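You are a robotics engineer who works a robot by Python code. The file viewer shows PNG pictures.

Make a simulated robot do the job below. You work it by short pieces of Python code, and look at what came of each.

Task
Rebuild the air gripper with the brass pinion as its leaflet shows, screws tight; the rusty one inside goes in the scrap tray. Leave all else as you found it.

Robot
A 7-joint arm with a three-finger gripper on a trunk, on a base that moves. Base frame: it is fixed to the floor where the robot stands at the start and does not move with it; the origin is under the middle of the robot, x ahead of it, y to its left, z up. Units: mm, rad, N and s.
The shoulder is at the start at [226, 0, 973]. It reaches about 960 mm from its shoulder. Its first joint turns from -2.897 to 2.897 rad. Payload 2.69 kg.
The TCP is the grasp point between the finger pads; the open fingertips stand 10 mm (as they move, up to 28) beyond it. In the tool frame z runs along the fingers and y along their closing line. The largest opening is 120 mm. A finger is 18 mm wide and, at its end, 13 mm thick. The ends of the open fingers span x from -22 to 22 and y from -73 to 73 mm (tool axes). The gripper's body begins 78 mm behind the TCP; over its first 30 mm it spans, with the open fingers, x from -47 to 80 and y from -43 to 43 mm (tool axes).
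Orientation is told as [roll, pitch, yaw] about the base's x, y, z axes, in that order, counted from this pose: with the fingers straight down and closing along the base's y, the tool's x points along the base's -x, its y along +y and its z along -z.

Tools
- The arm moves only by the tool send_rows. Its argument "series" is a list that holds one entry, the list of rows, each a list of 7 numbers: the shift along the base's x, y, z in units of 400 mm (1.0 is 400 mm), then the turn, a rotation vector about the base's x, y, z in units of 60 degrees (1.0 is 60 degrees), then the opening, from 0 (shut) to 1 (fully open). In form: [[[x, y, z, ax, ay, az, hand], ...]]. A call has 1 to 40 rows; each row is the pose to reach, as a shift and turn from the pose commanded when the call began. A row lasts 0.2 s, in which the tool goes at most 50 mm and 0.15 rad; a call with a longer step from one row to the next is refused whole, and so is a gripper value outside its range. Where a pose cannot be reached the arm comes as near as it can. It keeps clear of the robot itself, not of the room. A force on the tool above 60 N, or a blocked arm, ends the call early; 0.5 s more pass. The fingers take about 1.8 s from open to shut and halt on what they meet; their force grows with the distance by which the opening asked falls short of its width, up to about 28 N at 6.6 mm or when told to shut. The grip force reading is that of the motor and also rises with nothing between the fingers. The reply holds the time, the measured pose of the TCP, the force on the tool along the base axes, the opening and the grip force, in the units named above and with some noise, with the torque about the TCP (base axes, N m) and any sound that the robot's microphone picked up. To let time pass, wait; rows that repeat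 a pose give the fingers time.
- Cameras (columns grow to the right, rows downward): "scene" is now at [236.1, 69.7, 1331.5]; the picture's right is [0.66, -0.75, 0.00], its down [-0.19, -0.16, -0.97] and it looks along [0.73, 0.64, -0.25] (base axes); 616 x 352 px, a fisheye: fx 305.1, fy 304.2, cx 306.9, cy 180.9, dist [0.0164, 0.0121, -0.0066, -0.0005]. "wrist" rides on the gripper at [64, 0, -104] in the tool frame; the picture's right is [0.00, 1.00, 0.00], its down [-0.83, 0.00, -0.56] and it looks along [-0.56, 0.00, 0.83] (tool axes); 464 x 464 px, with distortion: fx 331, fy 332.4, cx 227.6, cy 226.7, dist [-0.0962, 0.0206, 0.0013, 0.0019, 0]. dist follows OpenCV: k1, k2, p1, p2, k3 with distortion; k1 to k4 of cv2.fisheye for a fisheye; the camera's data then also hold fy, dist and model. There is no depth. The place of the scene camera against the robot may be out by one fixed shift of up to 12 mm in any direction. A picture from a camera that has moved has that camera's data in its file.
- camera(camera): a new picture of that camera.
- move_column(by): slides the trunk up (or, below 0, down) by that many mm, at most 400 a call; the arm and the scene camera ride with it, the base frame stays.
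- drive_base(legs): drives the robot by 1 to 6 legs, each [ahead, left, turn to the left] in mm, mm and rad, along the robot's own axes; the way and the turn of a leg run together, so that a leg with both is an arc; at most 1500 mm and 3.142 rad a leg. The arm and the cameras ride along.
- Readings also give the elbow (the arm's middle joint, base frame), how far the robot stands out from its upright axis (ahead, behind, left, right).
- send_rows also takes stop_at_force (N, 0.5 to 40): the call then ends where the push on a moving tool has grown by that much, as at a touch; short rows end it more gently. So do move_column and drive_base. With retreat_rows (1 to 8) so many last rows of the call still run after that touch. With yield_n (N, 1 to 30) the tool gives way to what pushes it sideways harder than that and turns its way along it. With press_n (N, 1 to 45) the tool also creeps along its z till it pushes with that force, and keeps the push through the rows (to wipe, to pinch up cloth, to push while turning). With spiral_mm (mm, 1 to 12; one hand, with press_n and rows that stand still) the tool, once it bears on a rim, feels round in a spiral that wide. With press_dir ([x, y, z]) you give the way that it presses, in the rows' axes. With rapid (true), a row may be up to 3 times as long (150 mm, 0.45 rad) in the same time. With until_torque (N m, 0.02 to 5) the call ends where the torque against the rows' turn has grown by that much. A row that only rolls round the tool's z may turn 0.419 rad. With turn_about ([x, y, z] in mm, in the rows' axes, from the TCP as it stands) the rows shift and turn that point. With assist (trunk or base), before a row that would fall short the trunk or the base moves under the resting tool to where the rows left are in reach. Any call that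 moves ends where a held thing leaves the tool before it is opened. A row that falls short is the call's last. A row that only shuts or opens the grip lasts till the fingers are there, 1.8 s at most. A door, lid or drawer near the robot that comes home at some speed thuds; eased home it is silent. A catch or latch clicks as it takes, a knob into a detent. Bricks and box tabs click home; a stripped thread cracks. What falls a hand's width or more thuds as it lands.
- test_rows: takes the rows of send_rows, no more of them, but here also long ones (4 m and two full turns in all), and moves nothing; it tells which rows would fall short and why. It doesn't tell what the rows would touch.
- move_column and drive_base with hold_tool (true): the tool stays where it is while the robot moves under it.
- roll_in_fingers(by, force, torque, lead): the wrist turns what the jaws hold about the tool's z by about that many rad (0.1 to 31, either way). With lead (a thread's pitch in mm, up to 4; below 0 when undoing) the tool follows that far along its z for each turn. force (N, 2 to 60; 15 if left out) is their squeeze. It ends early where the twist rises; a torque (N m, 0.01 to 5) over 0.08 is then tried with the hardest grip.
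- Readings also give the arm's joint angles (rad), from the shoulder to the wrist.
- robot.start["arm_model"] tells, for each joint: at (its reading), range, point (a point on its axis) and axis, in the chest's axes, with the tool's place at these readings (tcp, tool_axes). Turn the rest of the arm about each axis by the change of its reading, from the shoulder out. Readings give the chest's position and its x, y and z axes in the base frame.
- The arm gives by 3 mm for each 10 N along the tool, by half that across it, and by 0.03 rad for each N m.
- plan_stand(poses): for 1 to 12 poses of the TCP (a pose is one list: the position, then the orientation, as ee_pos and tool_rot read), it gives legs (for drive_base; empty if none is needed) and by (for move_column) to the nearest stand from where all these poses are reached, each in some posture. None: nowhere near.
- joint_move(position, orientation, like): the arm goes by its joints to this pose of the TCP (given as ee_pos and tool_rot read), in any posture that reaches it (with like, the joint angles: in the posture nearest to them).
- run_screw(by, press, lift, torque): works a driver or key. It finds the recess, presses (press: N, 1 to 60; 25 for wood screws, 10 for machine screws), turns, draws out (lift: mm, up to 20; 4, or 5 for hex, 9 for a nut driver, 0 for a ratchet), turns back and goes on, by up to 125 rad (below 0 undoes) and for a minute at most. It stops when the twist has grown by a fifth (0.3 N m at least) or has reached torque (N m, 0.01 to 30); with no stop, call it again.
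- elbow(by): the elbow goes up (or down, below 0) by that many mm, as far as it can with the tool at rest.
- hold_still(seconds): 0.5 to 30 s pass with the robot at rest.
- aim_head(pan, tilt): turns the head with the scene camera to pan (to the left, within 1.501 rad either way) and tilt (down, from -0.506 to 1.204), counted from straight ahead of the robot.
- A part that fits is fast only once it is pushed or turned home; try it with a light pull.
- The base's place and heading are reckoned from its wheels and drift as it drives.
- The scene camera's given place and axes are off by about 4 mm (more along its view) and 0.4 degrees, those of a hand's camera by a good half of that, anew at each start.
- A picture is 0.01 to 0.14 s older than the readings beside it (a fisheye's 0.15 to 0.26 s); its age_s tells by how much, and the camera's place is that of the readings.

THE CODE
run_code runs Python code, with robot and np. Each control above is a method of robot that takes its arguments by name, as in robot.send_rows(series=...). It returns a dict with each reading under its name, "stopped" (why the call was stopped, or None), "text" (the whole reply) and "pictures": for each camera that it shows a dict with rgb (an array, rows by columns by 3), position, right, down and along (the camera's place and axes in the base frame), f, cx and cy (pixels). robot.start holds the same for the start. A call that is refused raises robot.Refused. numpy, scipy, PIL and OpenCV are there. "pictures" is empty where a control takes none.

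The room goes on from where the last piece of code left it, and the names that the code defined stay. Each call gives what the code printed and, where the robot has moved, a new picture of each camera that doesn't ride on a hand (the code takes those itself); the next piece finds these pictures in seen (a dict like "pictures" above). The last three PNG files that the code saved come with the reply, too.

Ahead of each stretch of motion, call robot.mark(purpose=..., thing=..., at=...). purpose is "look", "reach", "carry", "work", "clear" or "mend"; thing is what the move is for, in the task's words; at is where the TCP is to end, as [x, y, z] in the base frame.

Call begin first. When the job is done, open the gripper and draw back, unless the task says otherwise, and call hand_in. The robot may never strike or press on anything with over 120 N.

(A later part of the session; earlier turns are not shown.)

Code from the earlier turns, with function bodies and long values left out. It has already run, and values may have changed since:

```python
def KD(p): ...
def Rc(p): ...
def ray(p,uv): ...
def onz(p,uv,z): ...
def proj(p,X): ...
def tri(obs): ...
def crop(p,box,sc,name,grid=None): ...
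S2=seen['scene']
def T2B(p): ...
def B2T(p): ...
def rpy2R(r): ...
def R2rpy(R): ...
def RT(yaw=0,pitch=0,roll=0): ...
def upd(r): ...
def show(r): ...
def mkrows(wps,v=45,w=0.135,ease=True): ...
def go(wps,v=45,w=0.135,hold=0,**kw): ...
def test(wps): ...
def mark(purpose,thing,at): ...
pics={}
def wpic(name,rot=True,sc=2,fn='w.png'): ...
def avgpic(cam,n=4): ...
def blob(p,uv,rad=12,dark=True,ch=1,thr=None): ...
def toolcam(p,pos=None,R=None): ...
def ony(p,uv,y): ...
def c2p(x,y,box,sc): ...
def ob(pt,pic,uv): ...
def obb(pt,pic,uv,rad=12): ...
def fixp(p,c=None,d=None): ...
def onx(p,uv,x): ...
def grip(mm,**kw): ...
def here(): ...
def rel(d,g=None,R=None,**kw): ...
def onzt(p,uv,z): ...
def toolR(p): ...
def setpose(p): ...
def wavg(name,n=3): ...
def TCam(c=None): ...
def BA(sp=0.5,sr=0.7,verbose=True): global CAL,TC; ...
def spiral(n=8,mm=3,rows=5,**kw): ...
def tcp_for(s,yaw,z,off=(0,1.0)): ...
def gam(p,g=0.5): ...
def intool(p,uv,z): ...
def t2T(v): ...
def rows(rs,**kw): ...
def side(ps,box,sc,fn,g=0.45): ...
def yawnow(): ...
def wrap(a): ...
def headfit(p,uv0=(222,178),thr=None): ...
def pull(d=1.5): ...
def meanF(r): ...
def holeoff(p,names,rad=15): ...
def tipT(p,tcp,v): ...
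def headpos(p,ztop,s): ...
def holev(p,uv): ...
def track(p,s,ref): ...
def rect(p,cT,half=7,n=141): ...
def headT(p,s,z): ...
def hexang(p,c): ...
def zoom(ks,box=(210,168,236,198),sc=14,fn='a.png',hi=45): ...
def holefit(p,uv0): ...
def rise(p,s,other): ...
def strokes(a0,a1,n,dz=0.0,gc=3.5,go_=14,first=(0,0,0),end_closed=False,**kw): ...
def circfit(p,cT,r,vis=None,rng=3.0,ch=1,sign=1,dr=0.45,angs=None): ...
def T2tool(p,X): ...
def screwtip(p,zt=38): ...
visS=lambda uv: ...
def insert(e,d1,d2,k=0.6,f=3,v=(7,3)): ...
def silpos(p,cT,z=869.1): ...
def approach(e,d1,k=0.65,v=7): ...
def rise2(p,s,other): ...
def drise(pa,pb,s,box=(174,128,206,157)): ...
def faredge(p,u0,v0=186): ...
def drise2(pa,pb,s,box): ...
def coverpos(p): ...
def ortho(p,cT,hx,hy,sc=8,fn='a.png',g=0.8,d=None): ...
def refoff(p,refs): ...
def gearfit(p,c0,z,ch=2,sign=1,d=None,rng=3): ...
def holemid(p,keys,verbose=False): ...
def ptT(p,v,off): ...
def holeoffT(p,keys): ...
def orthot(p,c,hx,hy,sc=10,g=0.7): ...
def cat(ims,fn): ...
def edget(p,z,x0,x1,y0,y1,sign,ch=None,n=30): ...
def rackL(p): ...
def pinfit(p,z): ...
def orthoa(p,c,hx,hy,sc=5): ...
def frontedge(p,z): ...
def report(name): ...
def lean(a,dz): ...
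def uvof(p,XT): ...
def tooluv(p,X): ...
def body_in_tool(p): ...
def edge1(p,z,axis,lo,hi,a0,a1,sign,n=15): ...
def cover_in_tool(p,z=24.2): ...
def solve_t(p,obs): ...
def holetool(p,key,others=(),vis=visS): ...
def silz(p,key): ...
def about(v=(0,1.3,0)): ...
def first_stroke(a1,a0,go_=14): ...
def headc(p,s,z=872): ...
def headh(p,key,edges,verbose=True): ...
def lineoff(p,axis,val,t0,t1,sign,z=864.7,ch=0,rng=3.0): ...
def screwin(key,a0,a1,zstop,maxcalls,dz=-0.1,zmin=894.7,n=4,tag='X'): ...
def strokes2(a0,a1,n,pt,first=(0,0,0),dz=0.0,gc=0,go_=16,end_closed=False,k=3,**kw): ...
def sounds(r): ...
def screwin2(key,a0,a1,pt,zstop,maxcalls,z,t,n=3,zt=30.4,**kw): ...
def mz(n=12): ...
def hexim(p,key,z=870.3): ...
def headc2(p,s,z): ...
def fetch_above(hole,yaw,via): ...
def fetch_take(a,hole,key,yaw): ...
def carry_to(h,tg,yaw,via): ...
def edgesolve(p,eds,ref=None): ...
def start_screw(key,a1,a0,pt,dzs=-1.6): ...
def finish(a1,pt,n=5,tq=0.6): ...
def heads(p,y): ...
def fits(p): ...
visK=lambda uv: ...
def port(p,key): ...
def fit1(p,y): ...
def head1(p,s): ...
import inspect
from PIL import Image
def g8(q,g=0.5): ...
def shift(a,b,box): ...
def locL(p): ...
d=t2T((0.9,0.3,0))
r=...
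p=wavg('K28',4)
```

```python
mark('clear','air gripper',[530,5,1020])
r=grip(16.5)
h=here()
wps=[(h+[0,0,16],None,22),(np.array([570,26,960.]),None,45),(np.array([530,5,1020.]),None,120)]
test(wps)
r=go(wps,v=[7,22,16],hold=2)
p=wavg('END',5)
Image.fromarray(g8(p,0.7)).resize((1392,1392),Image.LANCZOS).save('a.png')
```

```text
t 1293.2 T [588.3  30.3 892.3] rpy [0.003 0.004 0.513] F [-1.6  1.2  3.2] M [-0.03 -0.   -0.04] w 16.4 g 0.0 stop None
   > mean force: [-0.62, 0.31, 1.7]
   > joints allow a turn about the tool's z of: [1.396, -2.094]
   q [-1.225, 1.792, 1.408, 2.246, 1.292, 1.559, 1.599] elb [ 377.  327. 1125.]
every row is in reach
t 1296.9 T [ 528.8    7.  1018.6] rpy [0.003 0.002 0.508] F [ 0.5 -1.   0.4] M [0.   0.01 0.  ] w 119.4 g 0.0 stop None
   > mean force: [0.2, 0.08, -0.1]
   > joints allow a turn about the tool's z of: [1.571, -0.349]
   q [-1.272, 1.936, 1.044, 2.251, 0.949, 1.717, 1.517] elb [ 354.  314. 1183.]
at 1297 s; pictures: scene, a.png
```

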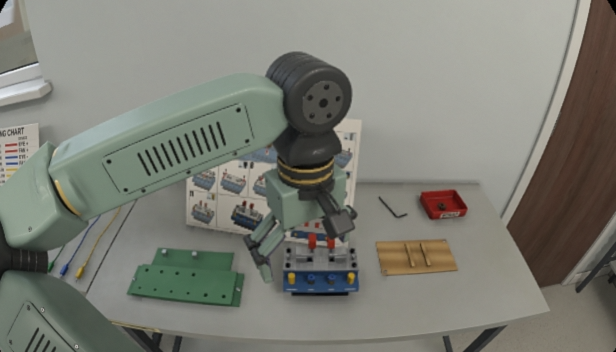

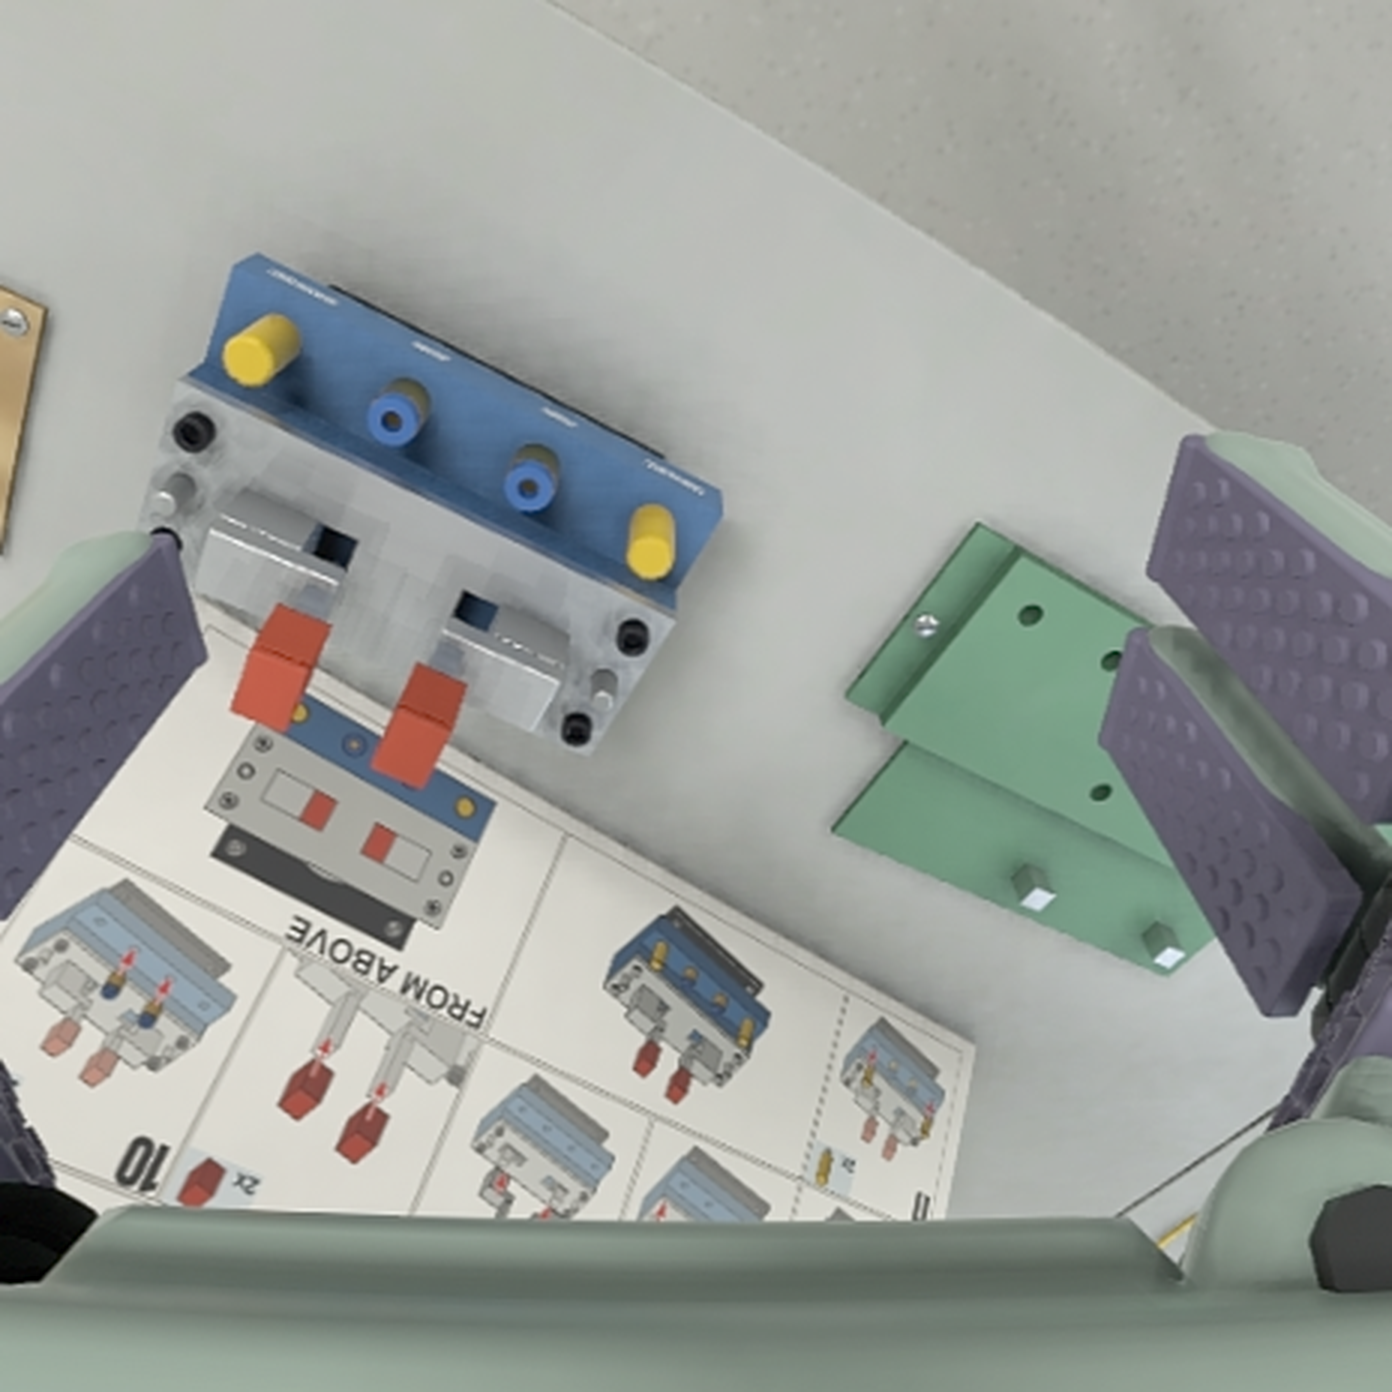

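```python
s=avgpic('scene',8)
print(list(pics.keys()))
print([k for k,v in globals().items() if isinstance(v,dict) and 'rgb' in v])
import os,glob
print(sorted(glob.glob('*.png'))[:80])
A=np.asarray(s['rgb']).astype(np.uint8)
Image.fromarray(A[170:325,110:490]).resize((1900,775),Image.LANCZOS).save('a.png')
```

```text
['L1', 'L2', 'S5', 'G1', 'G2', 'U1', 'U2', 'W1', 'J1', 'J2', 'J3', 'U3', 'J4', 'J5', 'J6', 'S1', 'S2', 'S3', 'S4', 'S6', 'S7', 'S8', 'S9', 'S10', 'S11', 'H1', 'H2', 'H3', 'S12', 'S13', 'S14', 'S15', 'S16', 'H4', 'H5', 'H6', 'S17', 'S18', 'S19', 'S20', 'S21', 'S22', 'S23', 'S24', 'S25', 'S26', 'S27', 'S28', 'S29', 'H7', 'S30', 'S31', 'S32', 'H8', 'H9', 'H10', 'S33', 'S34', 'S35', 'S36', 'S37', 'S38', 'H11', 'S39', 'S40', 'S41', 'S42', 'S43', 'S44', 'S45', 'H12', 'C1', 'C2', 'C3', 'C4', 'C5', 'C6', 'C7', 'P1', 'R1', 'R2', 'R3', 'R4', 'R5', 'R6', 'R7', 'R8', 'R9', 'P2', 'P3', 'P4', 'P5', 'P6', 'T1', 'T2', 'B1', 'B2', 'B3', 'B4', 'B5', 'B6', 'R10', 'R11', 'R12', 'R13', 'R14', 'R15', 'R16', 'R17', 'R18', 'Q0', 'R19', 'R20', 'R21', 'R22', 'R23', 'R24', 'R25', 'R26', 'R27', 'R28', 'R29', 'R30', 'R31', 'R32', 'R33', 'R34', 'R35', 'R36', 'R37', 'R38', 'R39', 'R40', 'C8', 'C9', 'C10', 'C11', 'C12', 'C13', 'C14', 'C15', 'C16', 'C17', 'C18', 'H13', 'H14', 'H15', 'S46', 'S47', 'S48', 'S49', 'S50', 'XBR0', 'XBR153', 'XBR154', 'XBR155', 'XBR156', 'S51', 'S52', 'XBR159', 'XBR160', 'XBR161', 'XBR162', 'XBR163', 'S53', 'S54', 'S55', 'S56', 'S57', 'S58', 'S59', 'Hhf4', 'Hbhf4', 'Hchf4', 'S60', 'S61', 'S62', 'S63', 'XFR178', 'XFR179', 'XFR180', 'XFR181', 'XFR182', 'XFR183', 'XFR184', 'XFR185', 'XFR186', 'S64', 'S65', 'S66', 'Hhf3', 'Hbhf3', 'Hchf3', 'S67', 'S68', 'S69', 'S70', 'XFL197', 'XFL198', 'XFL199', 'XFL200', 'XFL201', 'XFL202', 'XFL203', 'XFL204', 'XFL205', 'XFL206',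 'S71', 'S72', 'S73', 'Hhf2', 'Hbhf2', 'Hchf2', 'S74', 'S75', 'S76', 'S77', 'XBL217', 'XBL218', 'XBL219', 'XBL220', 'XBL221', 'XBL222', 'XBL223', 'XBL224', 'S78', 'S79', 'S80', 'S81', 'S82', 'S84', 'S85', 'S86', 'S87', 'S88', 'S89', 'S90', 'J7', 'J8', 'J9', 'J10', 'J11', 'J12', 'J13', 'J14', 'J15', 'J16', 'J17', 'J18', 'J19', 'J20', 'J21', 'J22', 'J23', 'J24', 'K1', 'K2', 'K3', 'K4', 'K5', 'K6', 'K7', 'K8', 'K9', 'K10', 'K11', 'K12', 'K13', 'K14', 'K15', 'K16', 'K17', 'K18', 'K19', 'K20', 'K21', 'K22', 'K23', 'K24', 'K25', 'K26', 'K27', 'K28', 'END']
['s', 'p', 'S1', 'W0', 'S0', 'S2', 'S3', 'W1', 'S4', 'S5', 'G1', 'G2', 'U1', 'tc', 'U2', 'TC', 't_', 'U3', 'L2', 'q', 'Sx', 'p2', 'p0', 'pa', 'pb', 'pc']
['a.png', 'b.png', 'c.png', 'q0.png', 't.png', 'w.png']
at 1297 s; pictures: a.png
```

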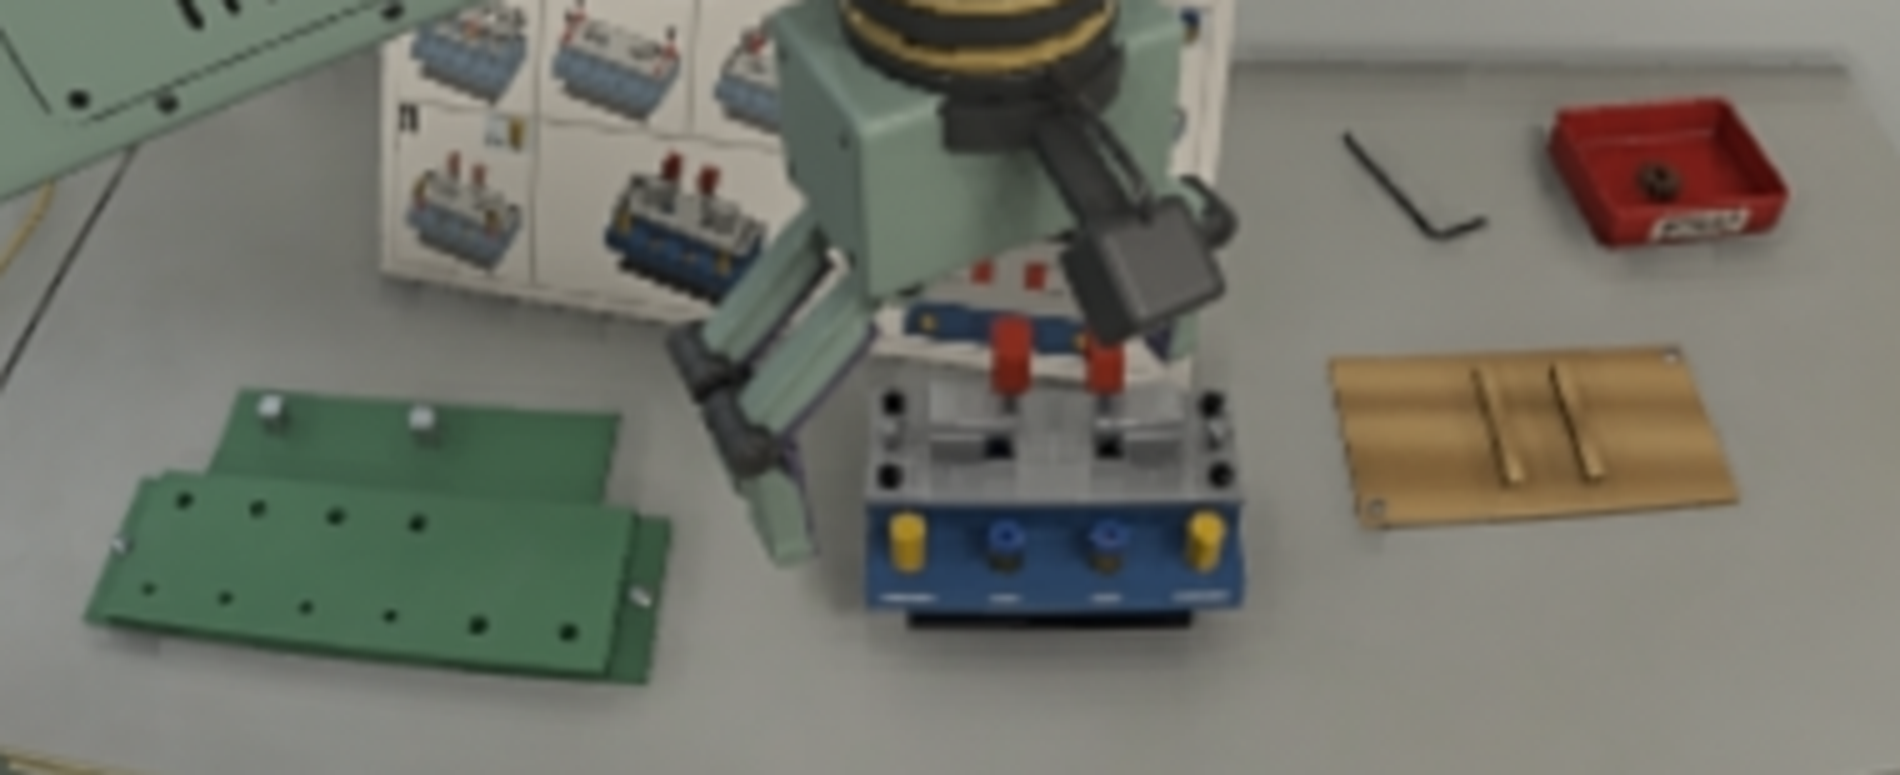

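```python
for k in ['L1','L2']: print(k,np.asarray(pics[k]['rgb']).shape)
im=np.hstack([np.rot90(g8(pics['L1'],0.9),2),np.rot90(g8(pics['L2'],0.9),2)])
Image.fromarray(im).resize((2000,1000),Image.LANCZOS).save('a.png')
for k in ['S0','S1','S2','S3','S4']: print(k,np.asarray(globals()[k]['rgb']).shape)
Image.fromarray(np.asarray(S2['rgb']).astype(np.uint8)).resize((1848,1056),Image.LANCZOS).save('b.png')
```

```text
L1 (464, 464, 3)
L2 (464, 464, 3)
S0 (352, 616, 3)
S1 (352, 616, 3)
S2 (352, 616, 3)
S3 (352, 616, 3)
S4 (352, 616, 3)
at 1297 s; pictures: a.png, b.png
```

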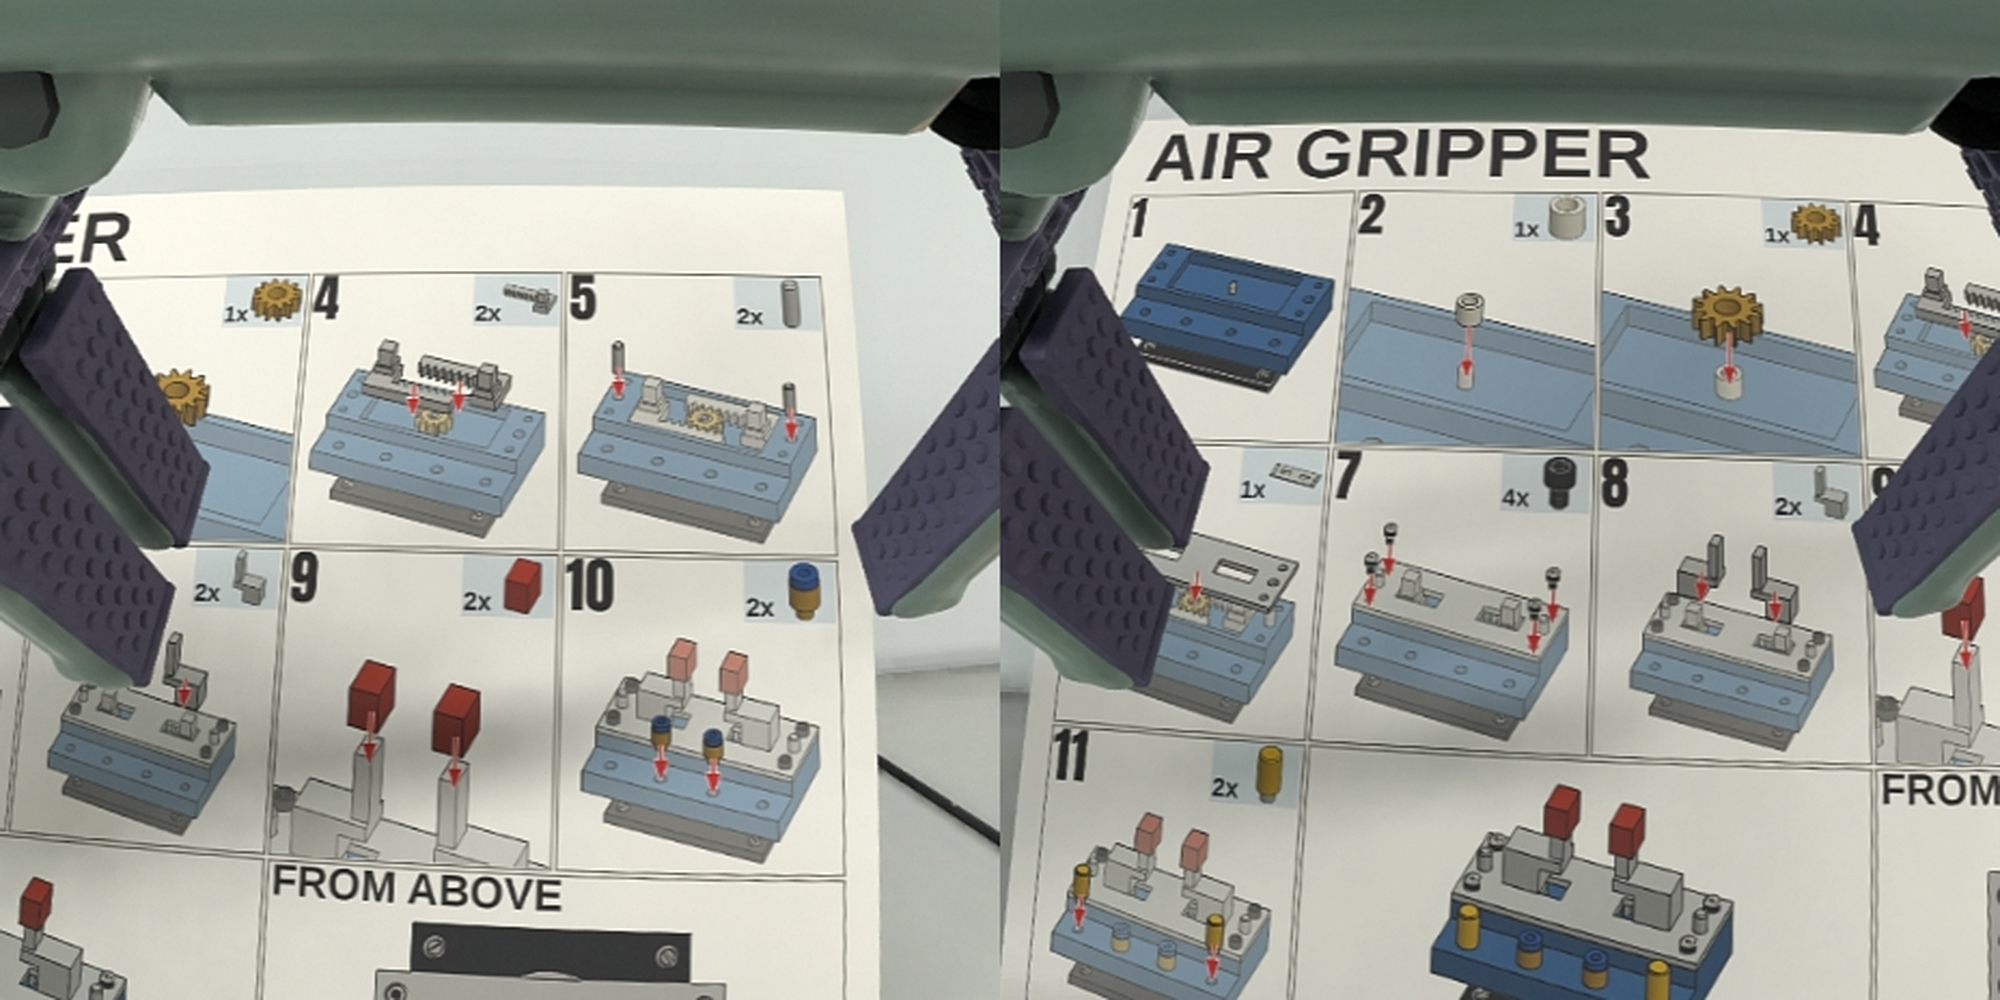

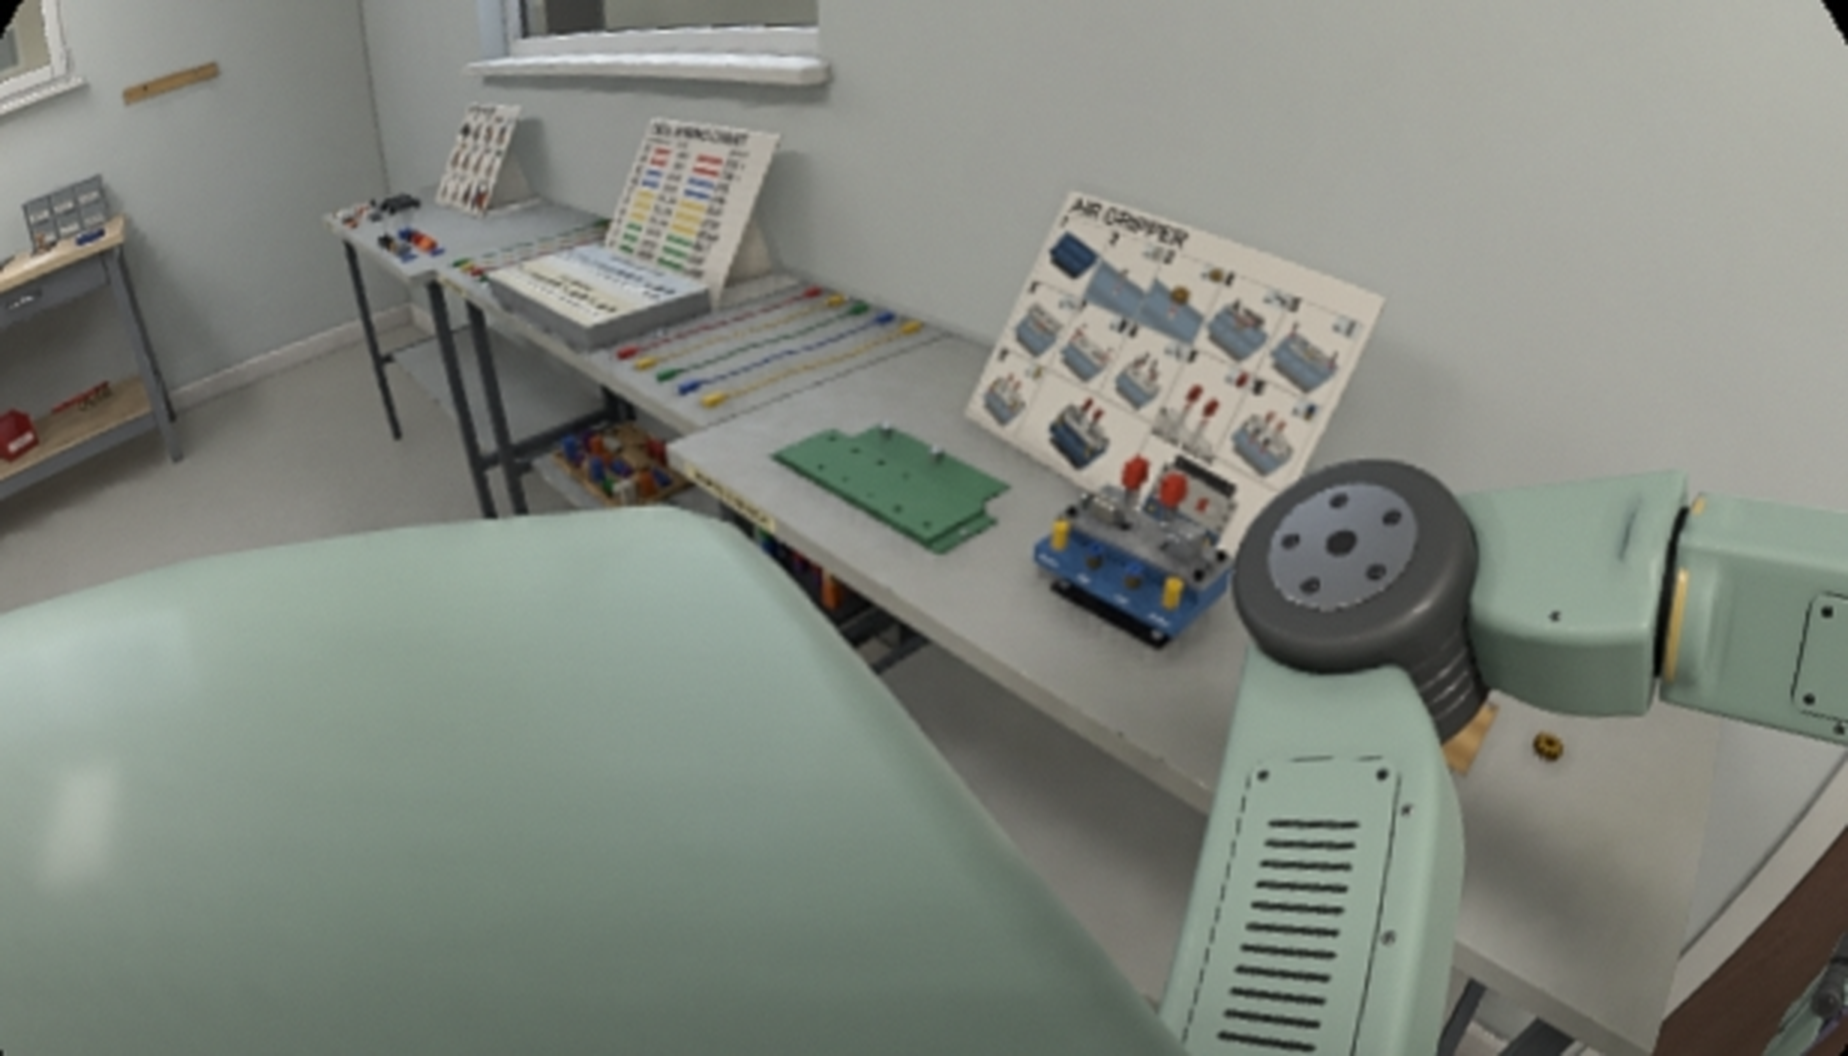

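```python
names=[k for k,v in globals().items() if not k.startswith('_') and not inspect.ismodule(v)]
print(names)
for k in names:
    v=globals()[k]
    if isinstance(v,dict) and 'text' in v and k not in('r',):
        print('---',k); print('\n'.join(sounds(v)))
    if isinstance(v,(list,dict)) and len(v)>0 and k.lower().startswith(('log','hist')):
        print(k,str(v)[:3000])
```

```text
['robot', 'seen', 's', 'k', 'v', 'c', 'p', 'im', 'r', 'Rot', 'KD', 'Rc', 'ray', 'onz', 'proj', 'tri', 'crop', 'S1', 'W0', 'S0', 'n', 'uv', 'S2', 'd', 'o', 'nrm', 't', 'S3', 'W1', 'TH', 'E', 'O', 'T2B', 'B2T', 'R0', 'rpy2R', 'R2rpy', 'RT', 'obs', 'X', 'e', 'Slerp', 'st', 'upd', 'show', 'mkrows', 'go', 'test', 'mark', 'pics', 'wpic', 'wp', 'S4', 'S5', 'avgpic', 'wavg', 'blob', 'G1', 'G2', 'pairs', 'a', 'b', 'da', 'db', 'U1', 'Ct', 'toolcam', 'tc', 'ony', 'y', 'U2', 'least_squares', 'c2p', 'OBS', 'ob', 'obb', 'i', 'bU1', 'bU2', 'bW', 'xy', 'CAL', 'fixp', 'PTS', 'DEL', 'BA', 'onx', 'TC', 'x', 'Y0', 'R90', 'grip', 'here', 'rel', 'LOG', 'onzt', 'rd', 'bJ', 'nm', 'zt', 'A', 'B', 't_', 'EE', 'Mrep', 'U_', 'V_', 'toolR', 'R', 'RP', 'keep', 'keepCAL', 'picsEE', 'TCam', 'U3', 'b3', 'b4', 'ks', 'DM', 'setpose', 'FING', 'spiral', 't0', 'L2', 'D', 'SCR', 'tcp_for', 'tgt', 'bS', 'gam', 'bs', 'intool', 't2T', 'b2', 'rows', 'side', 'yawnow', 'wrap', 'strokes', 'headfit', 'pull', 'meanF', 'HOLE', 'yh', 'tg', 'h', 'hb', 'z', 'holeoff', 'tipT', 'TIP', 'SIL', 'ys', 'y0', 'headpos', 'holev', 'track', 'rect', 'headT', 'hexang', 'ims', 'm', 'zoom', 'holefit', 'rise', 'map_coordinates', 'circfit', 'T2tool', 'screwtip', 'visS', 'sc', 'insert', 'silpos', 'TIPS', 'approach', 'rise2', 'shift', 'drise', 'drise2', 'faredge', 'BX', 'R270', 'UC', 'ba', 'bb', 'bc', 'q', 'coverpos', 'ortho', 's_', 'refoff', 'AX', 'Sx',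 'Rs', 'gearfit', 'c2', 'Rp', 'BORE', 'R00', 'HB', 'g', 'Rg', 'a0', 'holemid', 'M8', 'a8', 'Rr', 'M', 'PIV', 'ptT', 'holeoffT', 'ref', 'Rl', 'piv', 'f', 'i1', 'i2', 'p2', 'orthot', 'cat', 'edget', 'rackL', 'pinfit', 'orthoa', 'frontedge', 'be', 'fe', 'dw', 'ax', 'report', 'R1', 'Pt', 'Pw', 'lean', 'wps', 'p0', 'uvof', 'tooluv', 'body_in_tool', 'edge1', 'cover_in_tool', 'hf', 'SCR2', 'solve_t', 'holetool', 'SILH', 'silz', 'about', 'first_stroke', 'lineoff', 'headc', 'headh', 'EDG', 'screwin', 'ps', 'xs', 'Xg', 'Yg', 'th', 'w', 'yw', 'strokes2', 'PT', 'sounds', 'screwin2', 'mz', 'hexim', 'pa', 'pb', 'rs', 'ed', 'headc2', 'fetch_above', 'fetch_take', 'carry_to', 'edgesolve', 'ER', 'res', 'offs', 't1', 'start_screw', 'finish', 'EL', 'h0', 'h1', 'pc', 'EB', 'PT2', 'zc', 'hs', 'heads', 'fits', 'visK', 'port', 'fit1', 'f0', 'f1', 'head1', 'g8', 'e6', 'st_R', 'locL']
LOG {'jawL_grasp': (array([633.76,  13.2 , 903.1 ]), array([[ 0.31, -0.95, -0.  ],
       [-0.95, -0.31, -0.  ],
       [ 0.  ,  0.  , -1.  ]])), 'jawL_park': (array([672.77, 343.54, 839.7 ]), array([[ 0.31, -0.95,  0.  ],
       [-0.95, -0.31,  0.  ],
       [ 0.  ,  0.  , -1.  ]])), 'jawR_grasp': (array([633.76, -63.43, 902.7 ]), array([[ 0.31, -0.95,  0.  ],
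       [-0.95, -0.31,  0.  ],
       [-0.  , -0.  , -1.  ]])), 'jawR_park': (array([672.47, 265.64, 840.3 ]), array([[ 0.31, -0.95, -0.01],
       [-0.95, -0.31,  0.01],
       [-0.01,  0.01, -1.  ]])), 'BL_free': (array([652.47,  39.83, 902.5 ]), array([[-0.99, -0.12,  0.  ],
       [-0.12,  0.99, -0.  ],
       [-0.  , -0.  , -1.  ]])), 'hf2_park': (array([569.17, 252.72, 843.7 ]), array([[-0.79, -0.61, -0.  ],
       [-0.61,  0.79,  0.  ],
       [-0.  ,  0.01, -1.  ]])), 'silL_seat': (array([590.01,  32.3 , 893.8 ]), array([[-0.76, -0.64, -0.  ],
       [-0.64,  0.76, -0.  ],
       [ 0.  , -0.  , -1.  ]])), 'hb2_park': (array([618.8 , 254.74, 856.9 ]), array([[-0.76, -0.64,  0.  ],
       [-0.64,  0.76, -0.  ],
       [ 0.  , -0.  , -1.  ]])), 'FL_free': (array([616.98,  39.65, 900.4 ]), array([[-0.46, -0.89, -0.  ],
       [-0.89,  0.46, -0.  ],
       [ 0.  ,  0.  , -1.  ]])), 'hf3_park': (array([568.85, 293.29, 842.7 ]), array([[-0.67, -0.74,  0.  ],
       [-0.74,  0.67,  0.  ],
       [-0.  , -0.  , -1.  ]])), 'silR_seat': (array([588.89, -85.8 , 893.8 ]), array([[-0.93, -0.36, -0.01],
       [-0.36,  0.93,  0.01],
       [ 0.  ,  0.01, -1.  ]])), 'hb3_park': (array([617.44, 294.38, 858.5 ]), array([[-0.77, -0.64,  0.  ],
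       [-0.64,  0.77,  0.  ],
       [-0.  , -0.  , -1.  ]])), 'FR_free': (array([615.49, -89.68, 900.9 ]), array([[ 0.99,  0.15, -0.  ],
       [ 0.15, -0.99,  0.  ],
       [-0.  , -0.  , -1.  ]])), 'hf4_park': (array([568.71, 337.38, 843.2 ]), array([[ 0.99,  0.14,  0.  ],
       [ 0.14, -0.99, -0.  ],
       [ 0.  ,  0.  , -1.  ]])), 'BR_free': (array([651.83, -90.09, 899.4 ]), array([[ 0.42,  0.91,  0.  ],
       [ 0.91, -0.42, -0.  ],
       [-0.  ,  0.  , -1.  ]])), 'hf5_park': (array([568.31, 376.4 , 842.7 ]), array([[ 0.92,  0.4 , -0.  ],
       [ 0.4 , -0.92,  0.  ],
       [ 0.  , -0.  , -1.  ]])), 'cover_grasp': (array([633.16, -26.65, 888.9 ]), array([[-0.31,  0.95, -0.  ],
       [ 0.95,  0.31, -0.  ],
       [-0.  , -0.  , -1.  ]])), 'cover_park': (array([ 691.46, -259.94,  838.7 ]), array([[-0.31,  0.95,  0.  ],
       [ 0.95,  0.31, -0.  ],
       [-0.  ,  0.  , -1.  ]])), 'rackL_grasp': (array([634.55,   8.84, 898.3 ]), array([[ 0.32, -0.95,  0.  ],
       [-0.95, -0.32,  0.01],
       [-0.  , -0.  , -1.  ]])), 'rackL_park': (array([ 566.21, -171.16,  850.3 ]), array([[ 0.31, -0.95, -0.  ],
       [-0.95, -0.31, -0.01],
       [ 0.01,  0.  , -1.  ]])), 'rackR_grasp': (array([635.01, -57.94, 899.1 ]), array([[ 0.31, -0.95,  0.01],
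       [-0.95, -0.31,  0.  ],
       [-0.  , -0.01, -1.  ]])), 'rackR_park': (array([ 585.5 , -261.91,  847.6 ]), array(
at 1297 s; pictures: none, as the robot has not moved
```

```python
s['ee']=here()
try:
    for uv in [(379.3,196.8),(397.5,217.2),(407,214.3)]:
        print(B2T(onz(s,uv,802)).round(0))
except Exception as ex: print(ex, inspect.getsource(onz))
# which wrist pictures show the key
for k,q in pics.items():
    try:
        uv=uvof(q,(800,-290,802))
        cam=B2T(q['position']); dv=T2B(np.array([800,-290,802.]))-q['position']
        if 10<uv[0]<454 and 10<uv[1]<400 and dv@q['along']>0.7*np.linalg.norm(dv): print(k,uv.round(0),np.linalg.norm(dv).round(0),end='; ')
    except Exception as ex: pass
```

```text
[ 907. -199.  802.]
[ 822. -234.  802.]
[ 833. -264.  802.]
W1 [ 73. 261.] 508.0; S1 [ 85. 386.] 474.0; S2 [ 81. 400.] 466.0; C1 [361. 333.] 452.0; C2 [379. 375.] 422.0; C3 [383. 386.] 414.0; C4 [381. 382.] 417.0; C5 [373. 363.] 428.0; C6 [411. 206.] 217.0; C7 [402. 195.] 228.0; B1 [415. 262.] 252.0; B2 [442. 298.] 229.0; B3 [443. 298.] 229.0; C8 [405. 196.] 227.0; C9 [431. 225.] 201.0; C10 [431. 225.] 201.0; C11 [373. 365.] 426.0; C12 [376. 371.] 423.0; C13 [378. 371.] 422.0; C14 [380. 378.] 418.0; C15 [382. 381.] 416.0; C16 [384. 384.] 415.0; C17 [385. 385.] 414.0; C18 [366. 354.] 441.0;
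at 1297 s; pictures: none, as the robot has not moved
```

```python
out=[]
for k in ['C6','C9','B1','B2','C1']:
    q=pics[k]; print(k,uvof(q,(822,-234,802)).round(0),uvof(q,(907,-199,802)).round(0),uvof(q,(833,-264,802)).round(0))
for k in ['C6','C9','B1']:
    out.append(ortho(pics[k],(860,-232,802),65,50,sc=6,fn=None,g=0.7))
o=Image.new('RGB',(sum(i.width for i in out),out[0].height)); x=0
for i in out: o.paste(i,(x,0)); x+=i.width
o.save('a.png')
ims=[ortho(pics[k],(615.2,41,870.2),9,9,sc=30,fn=None,g=0.4) for k in ('S14','K13','K26')]
o=Image.new('RGB',(540*3,540))
for j,i in enumerate(ims): o.paste(i,(540*j,0))
o.save('b.png')
```

```text
C6 [487. 107.] [707.  31.] [483. 165.]
C9 [520. 117.] [818.  17.] [513. 181.]
B1 [484. 281.] [487. 351.] [439. 295.]
B2 [519. 316.] [515. 387.] [467. 332.]
C1 [391. 300.] [474. 276.] [393. 318.]
at 1297 s; pictures: a.png, b.png
```

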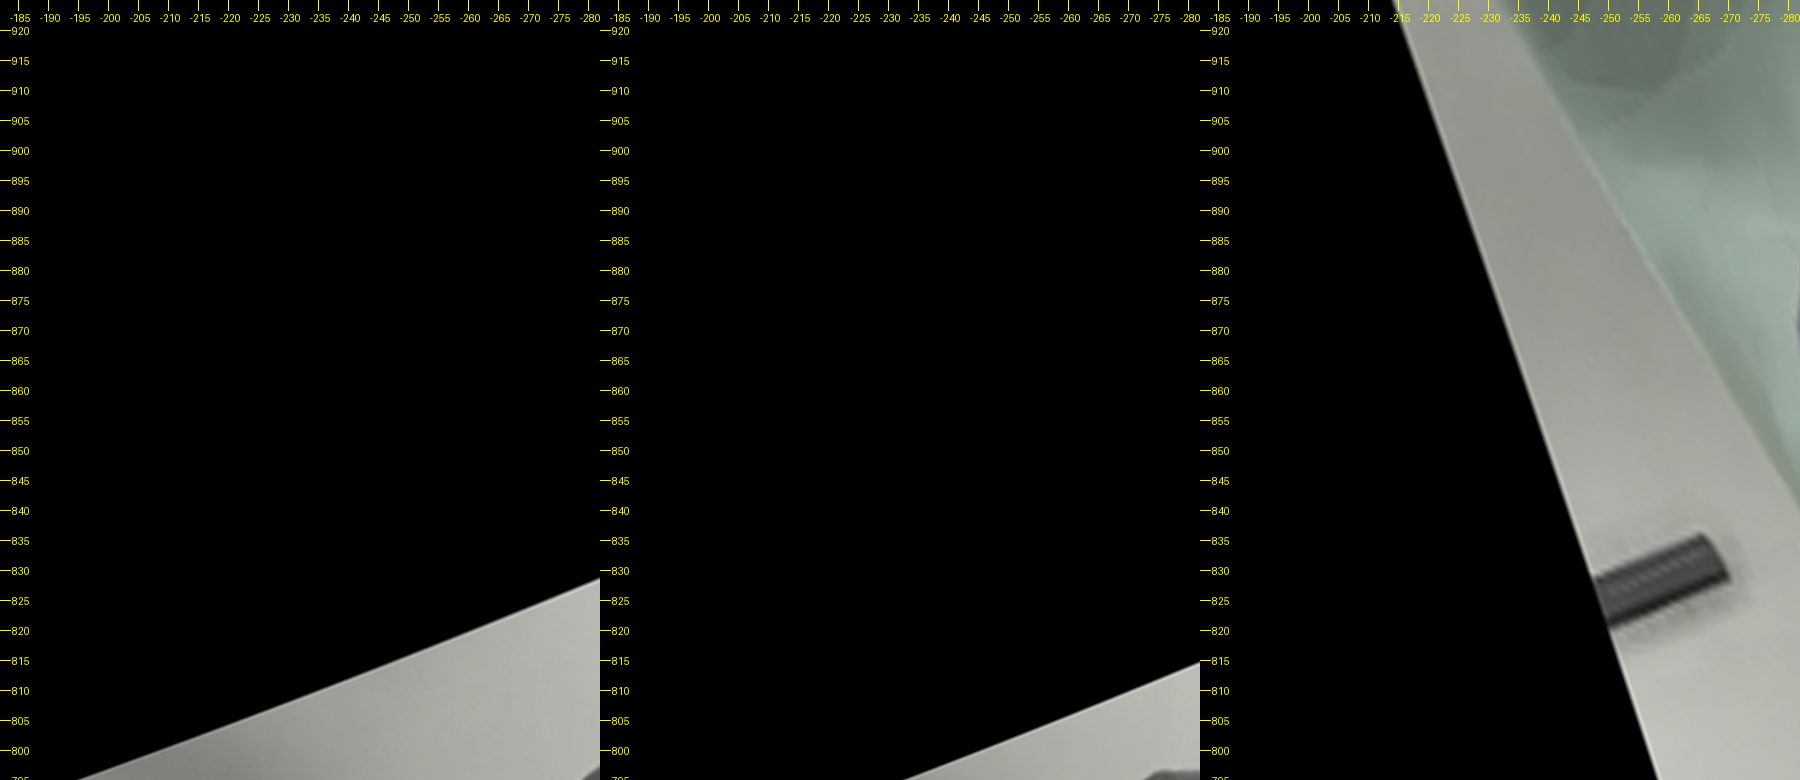

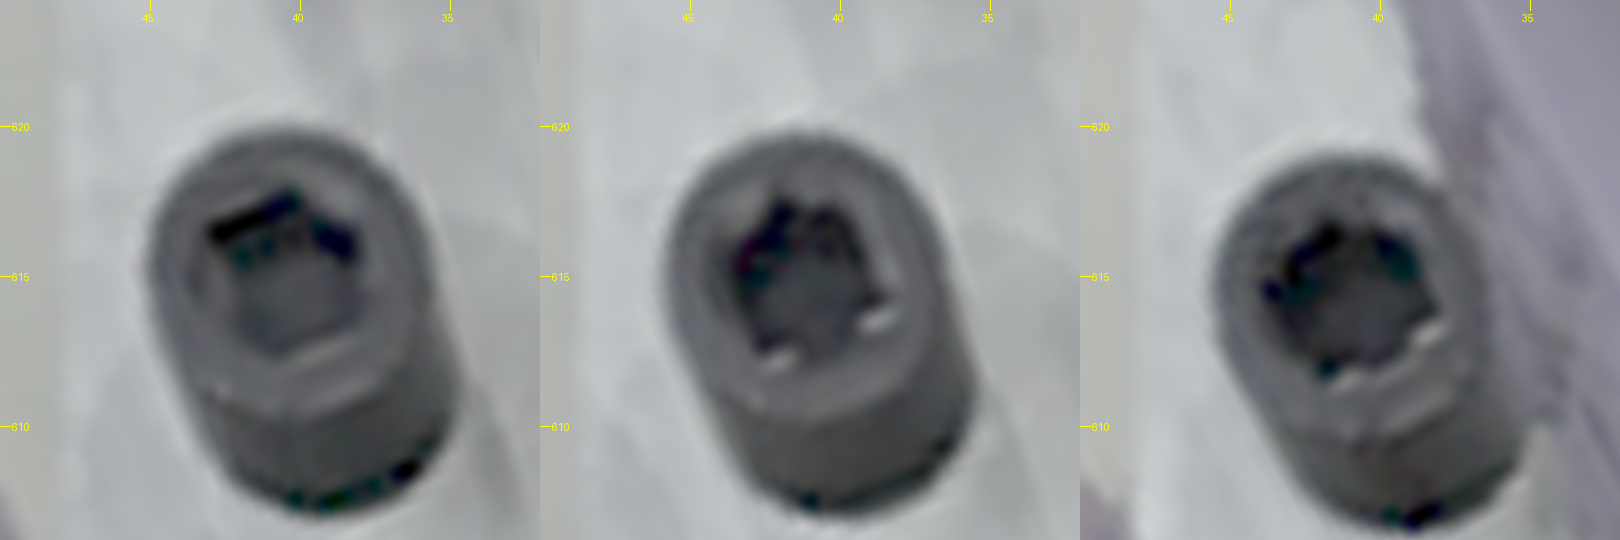

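```python
for k in ['J%d'%i for i in range(1,25)]:
    q=pics[k]; print(k,q['ee'].round(1),round(q.get('time_s',0),1) if 'time_s' in q else '',end=' | ')
print(); print(pics['J24'].keys())
for k in ['U1','U2','U3','W1','END']: print(k,pics[k]['ee'].round(0))
ims=[ortho(pics[k],(630,-25,930),45,75,sc=6,fn=None,g=0.7) for k in ('U1','U2','U3','END')]
o=Image.new('RGB',(900*2,540*2))
for j,i in enumerate(ims): o.paste(i,(900*(j%2),540*(j//2)))
o.save('a.png')
```

```text
J1 [633.9  13.3 903.1]  | Traceback (most recent call last):
  File "code294", line 2, in <module>
    q=pics[k]; print(k,q['ee'].round(1),round(q.get('time_s',0),1) if 'time_s' in q else '',end=' | ')
                       ~^^^^^^
KeyError: 'ee'
at 1297 s; pictures: none, as the robot has not moved
```

```python
for k in ['J%d'%i for i in range(1,25)]+['U1','U2','U3','W1','END']:
    q=pics[k]; print(k,q['ee'].round(1) if 'ee' in q else None,end=' | ')
print()
ims=[]
for k in ('U1','U2','U3','END'):
    try: ims.append(ortho(pics[k],(630,-25,930),45,75,sc=6,fn=None,g=0.7))
    except Exception as ex: print(k,ex)
o=Image.new('RGB',(900*2,540*2))
for j,i in enumerate(ims): o.paste(i,(900*(j%2),540*(j//2)))
o.save('a.png')
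ks_=['J1','J4','J5','J6']+['J%d'%i for i in range(7,25)]
o=Image.new('RGB',(6*330,4*330))
from PIL import ImageDraw
for j,k in enumerate(ks_):
    i=Image.fromarray(g8(pics[k],0.7)).resize((330,330),Image.LANCZOS); ImageDraw.Draw(i).text((5,5),k,fill=(255,0,0)); o.paste(i,(330*(j%6),330*(j//6)))
o.save('b.png')
```

```text
J1 [633.9  13.3 903.1] | J2 None | J3 [674.2 343.5 879.5] | J4 [633.5 -63.5 902.8] | J5 [632.3 -64.  924.9] | J6 [673.1 264.9 855.4] | J7 [671.7 266.8 880.9] | J8 [674.1 265.8 839.6] | J9 [672.6 267.2 861.8] | J10 [632.5 -65.2 925.1] | J11 [635.  -63.5 920.8] | J12 [634.8 -64.7 916.4] | J13 [634.2 -62.6 903.2] | J14 [634.2 -62.7 903.3] | J15 [675.3 343.3 874.3] | J16 [672.2 345.9 839.6] | J17 [674.3 344.9 862.8] | J18 [633.2  13.4 922.6] | J19 [632.8  13.  919.2] | J20 [633.5  13.7 913.3] | J21 [633.1  14.4 902.9] | J22 [633.1  14.4 902.9] | J23 [633.   14.1 901.4] | J24 [634.1  25.9 966.3] | U1 [588.7  46.9 990.4] | U2 [631.3   7.5 984.6] | U3 [633.1 -64.5 973.8] | W1 [ 566.9  -78.  1052.5] | END [ 528.8    7.  1018.6] |
at 1297 s; pictures: a.png, b.png
```

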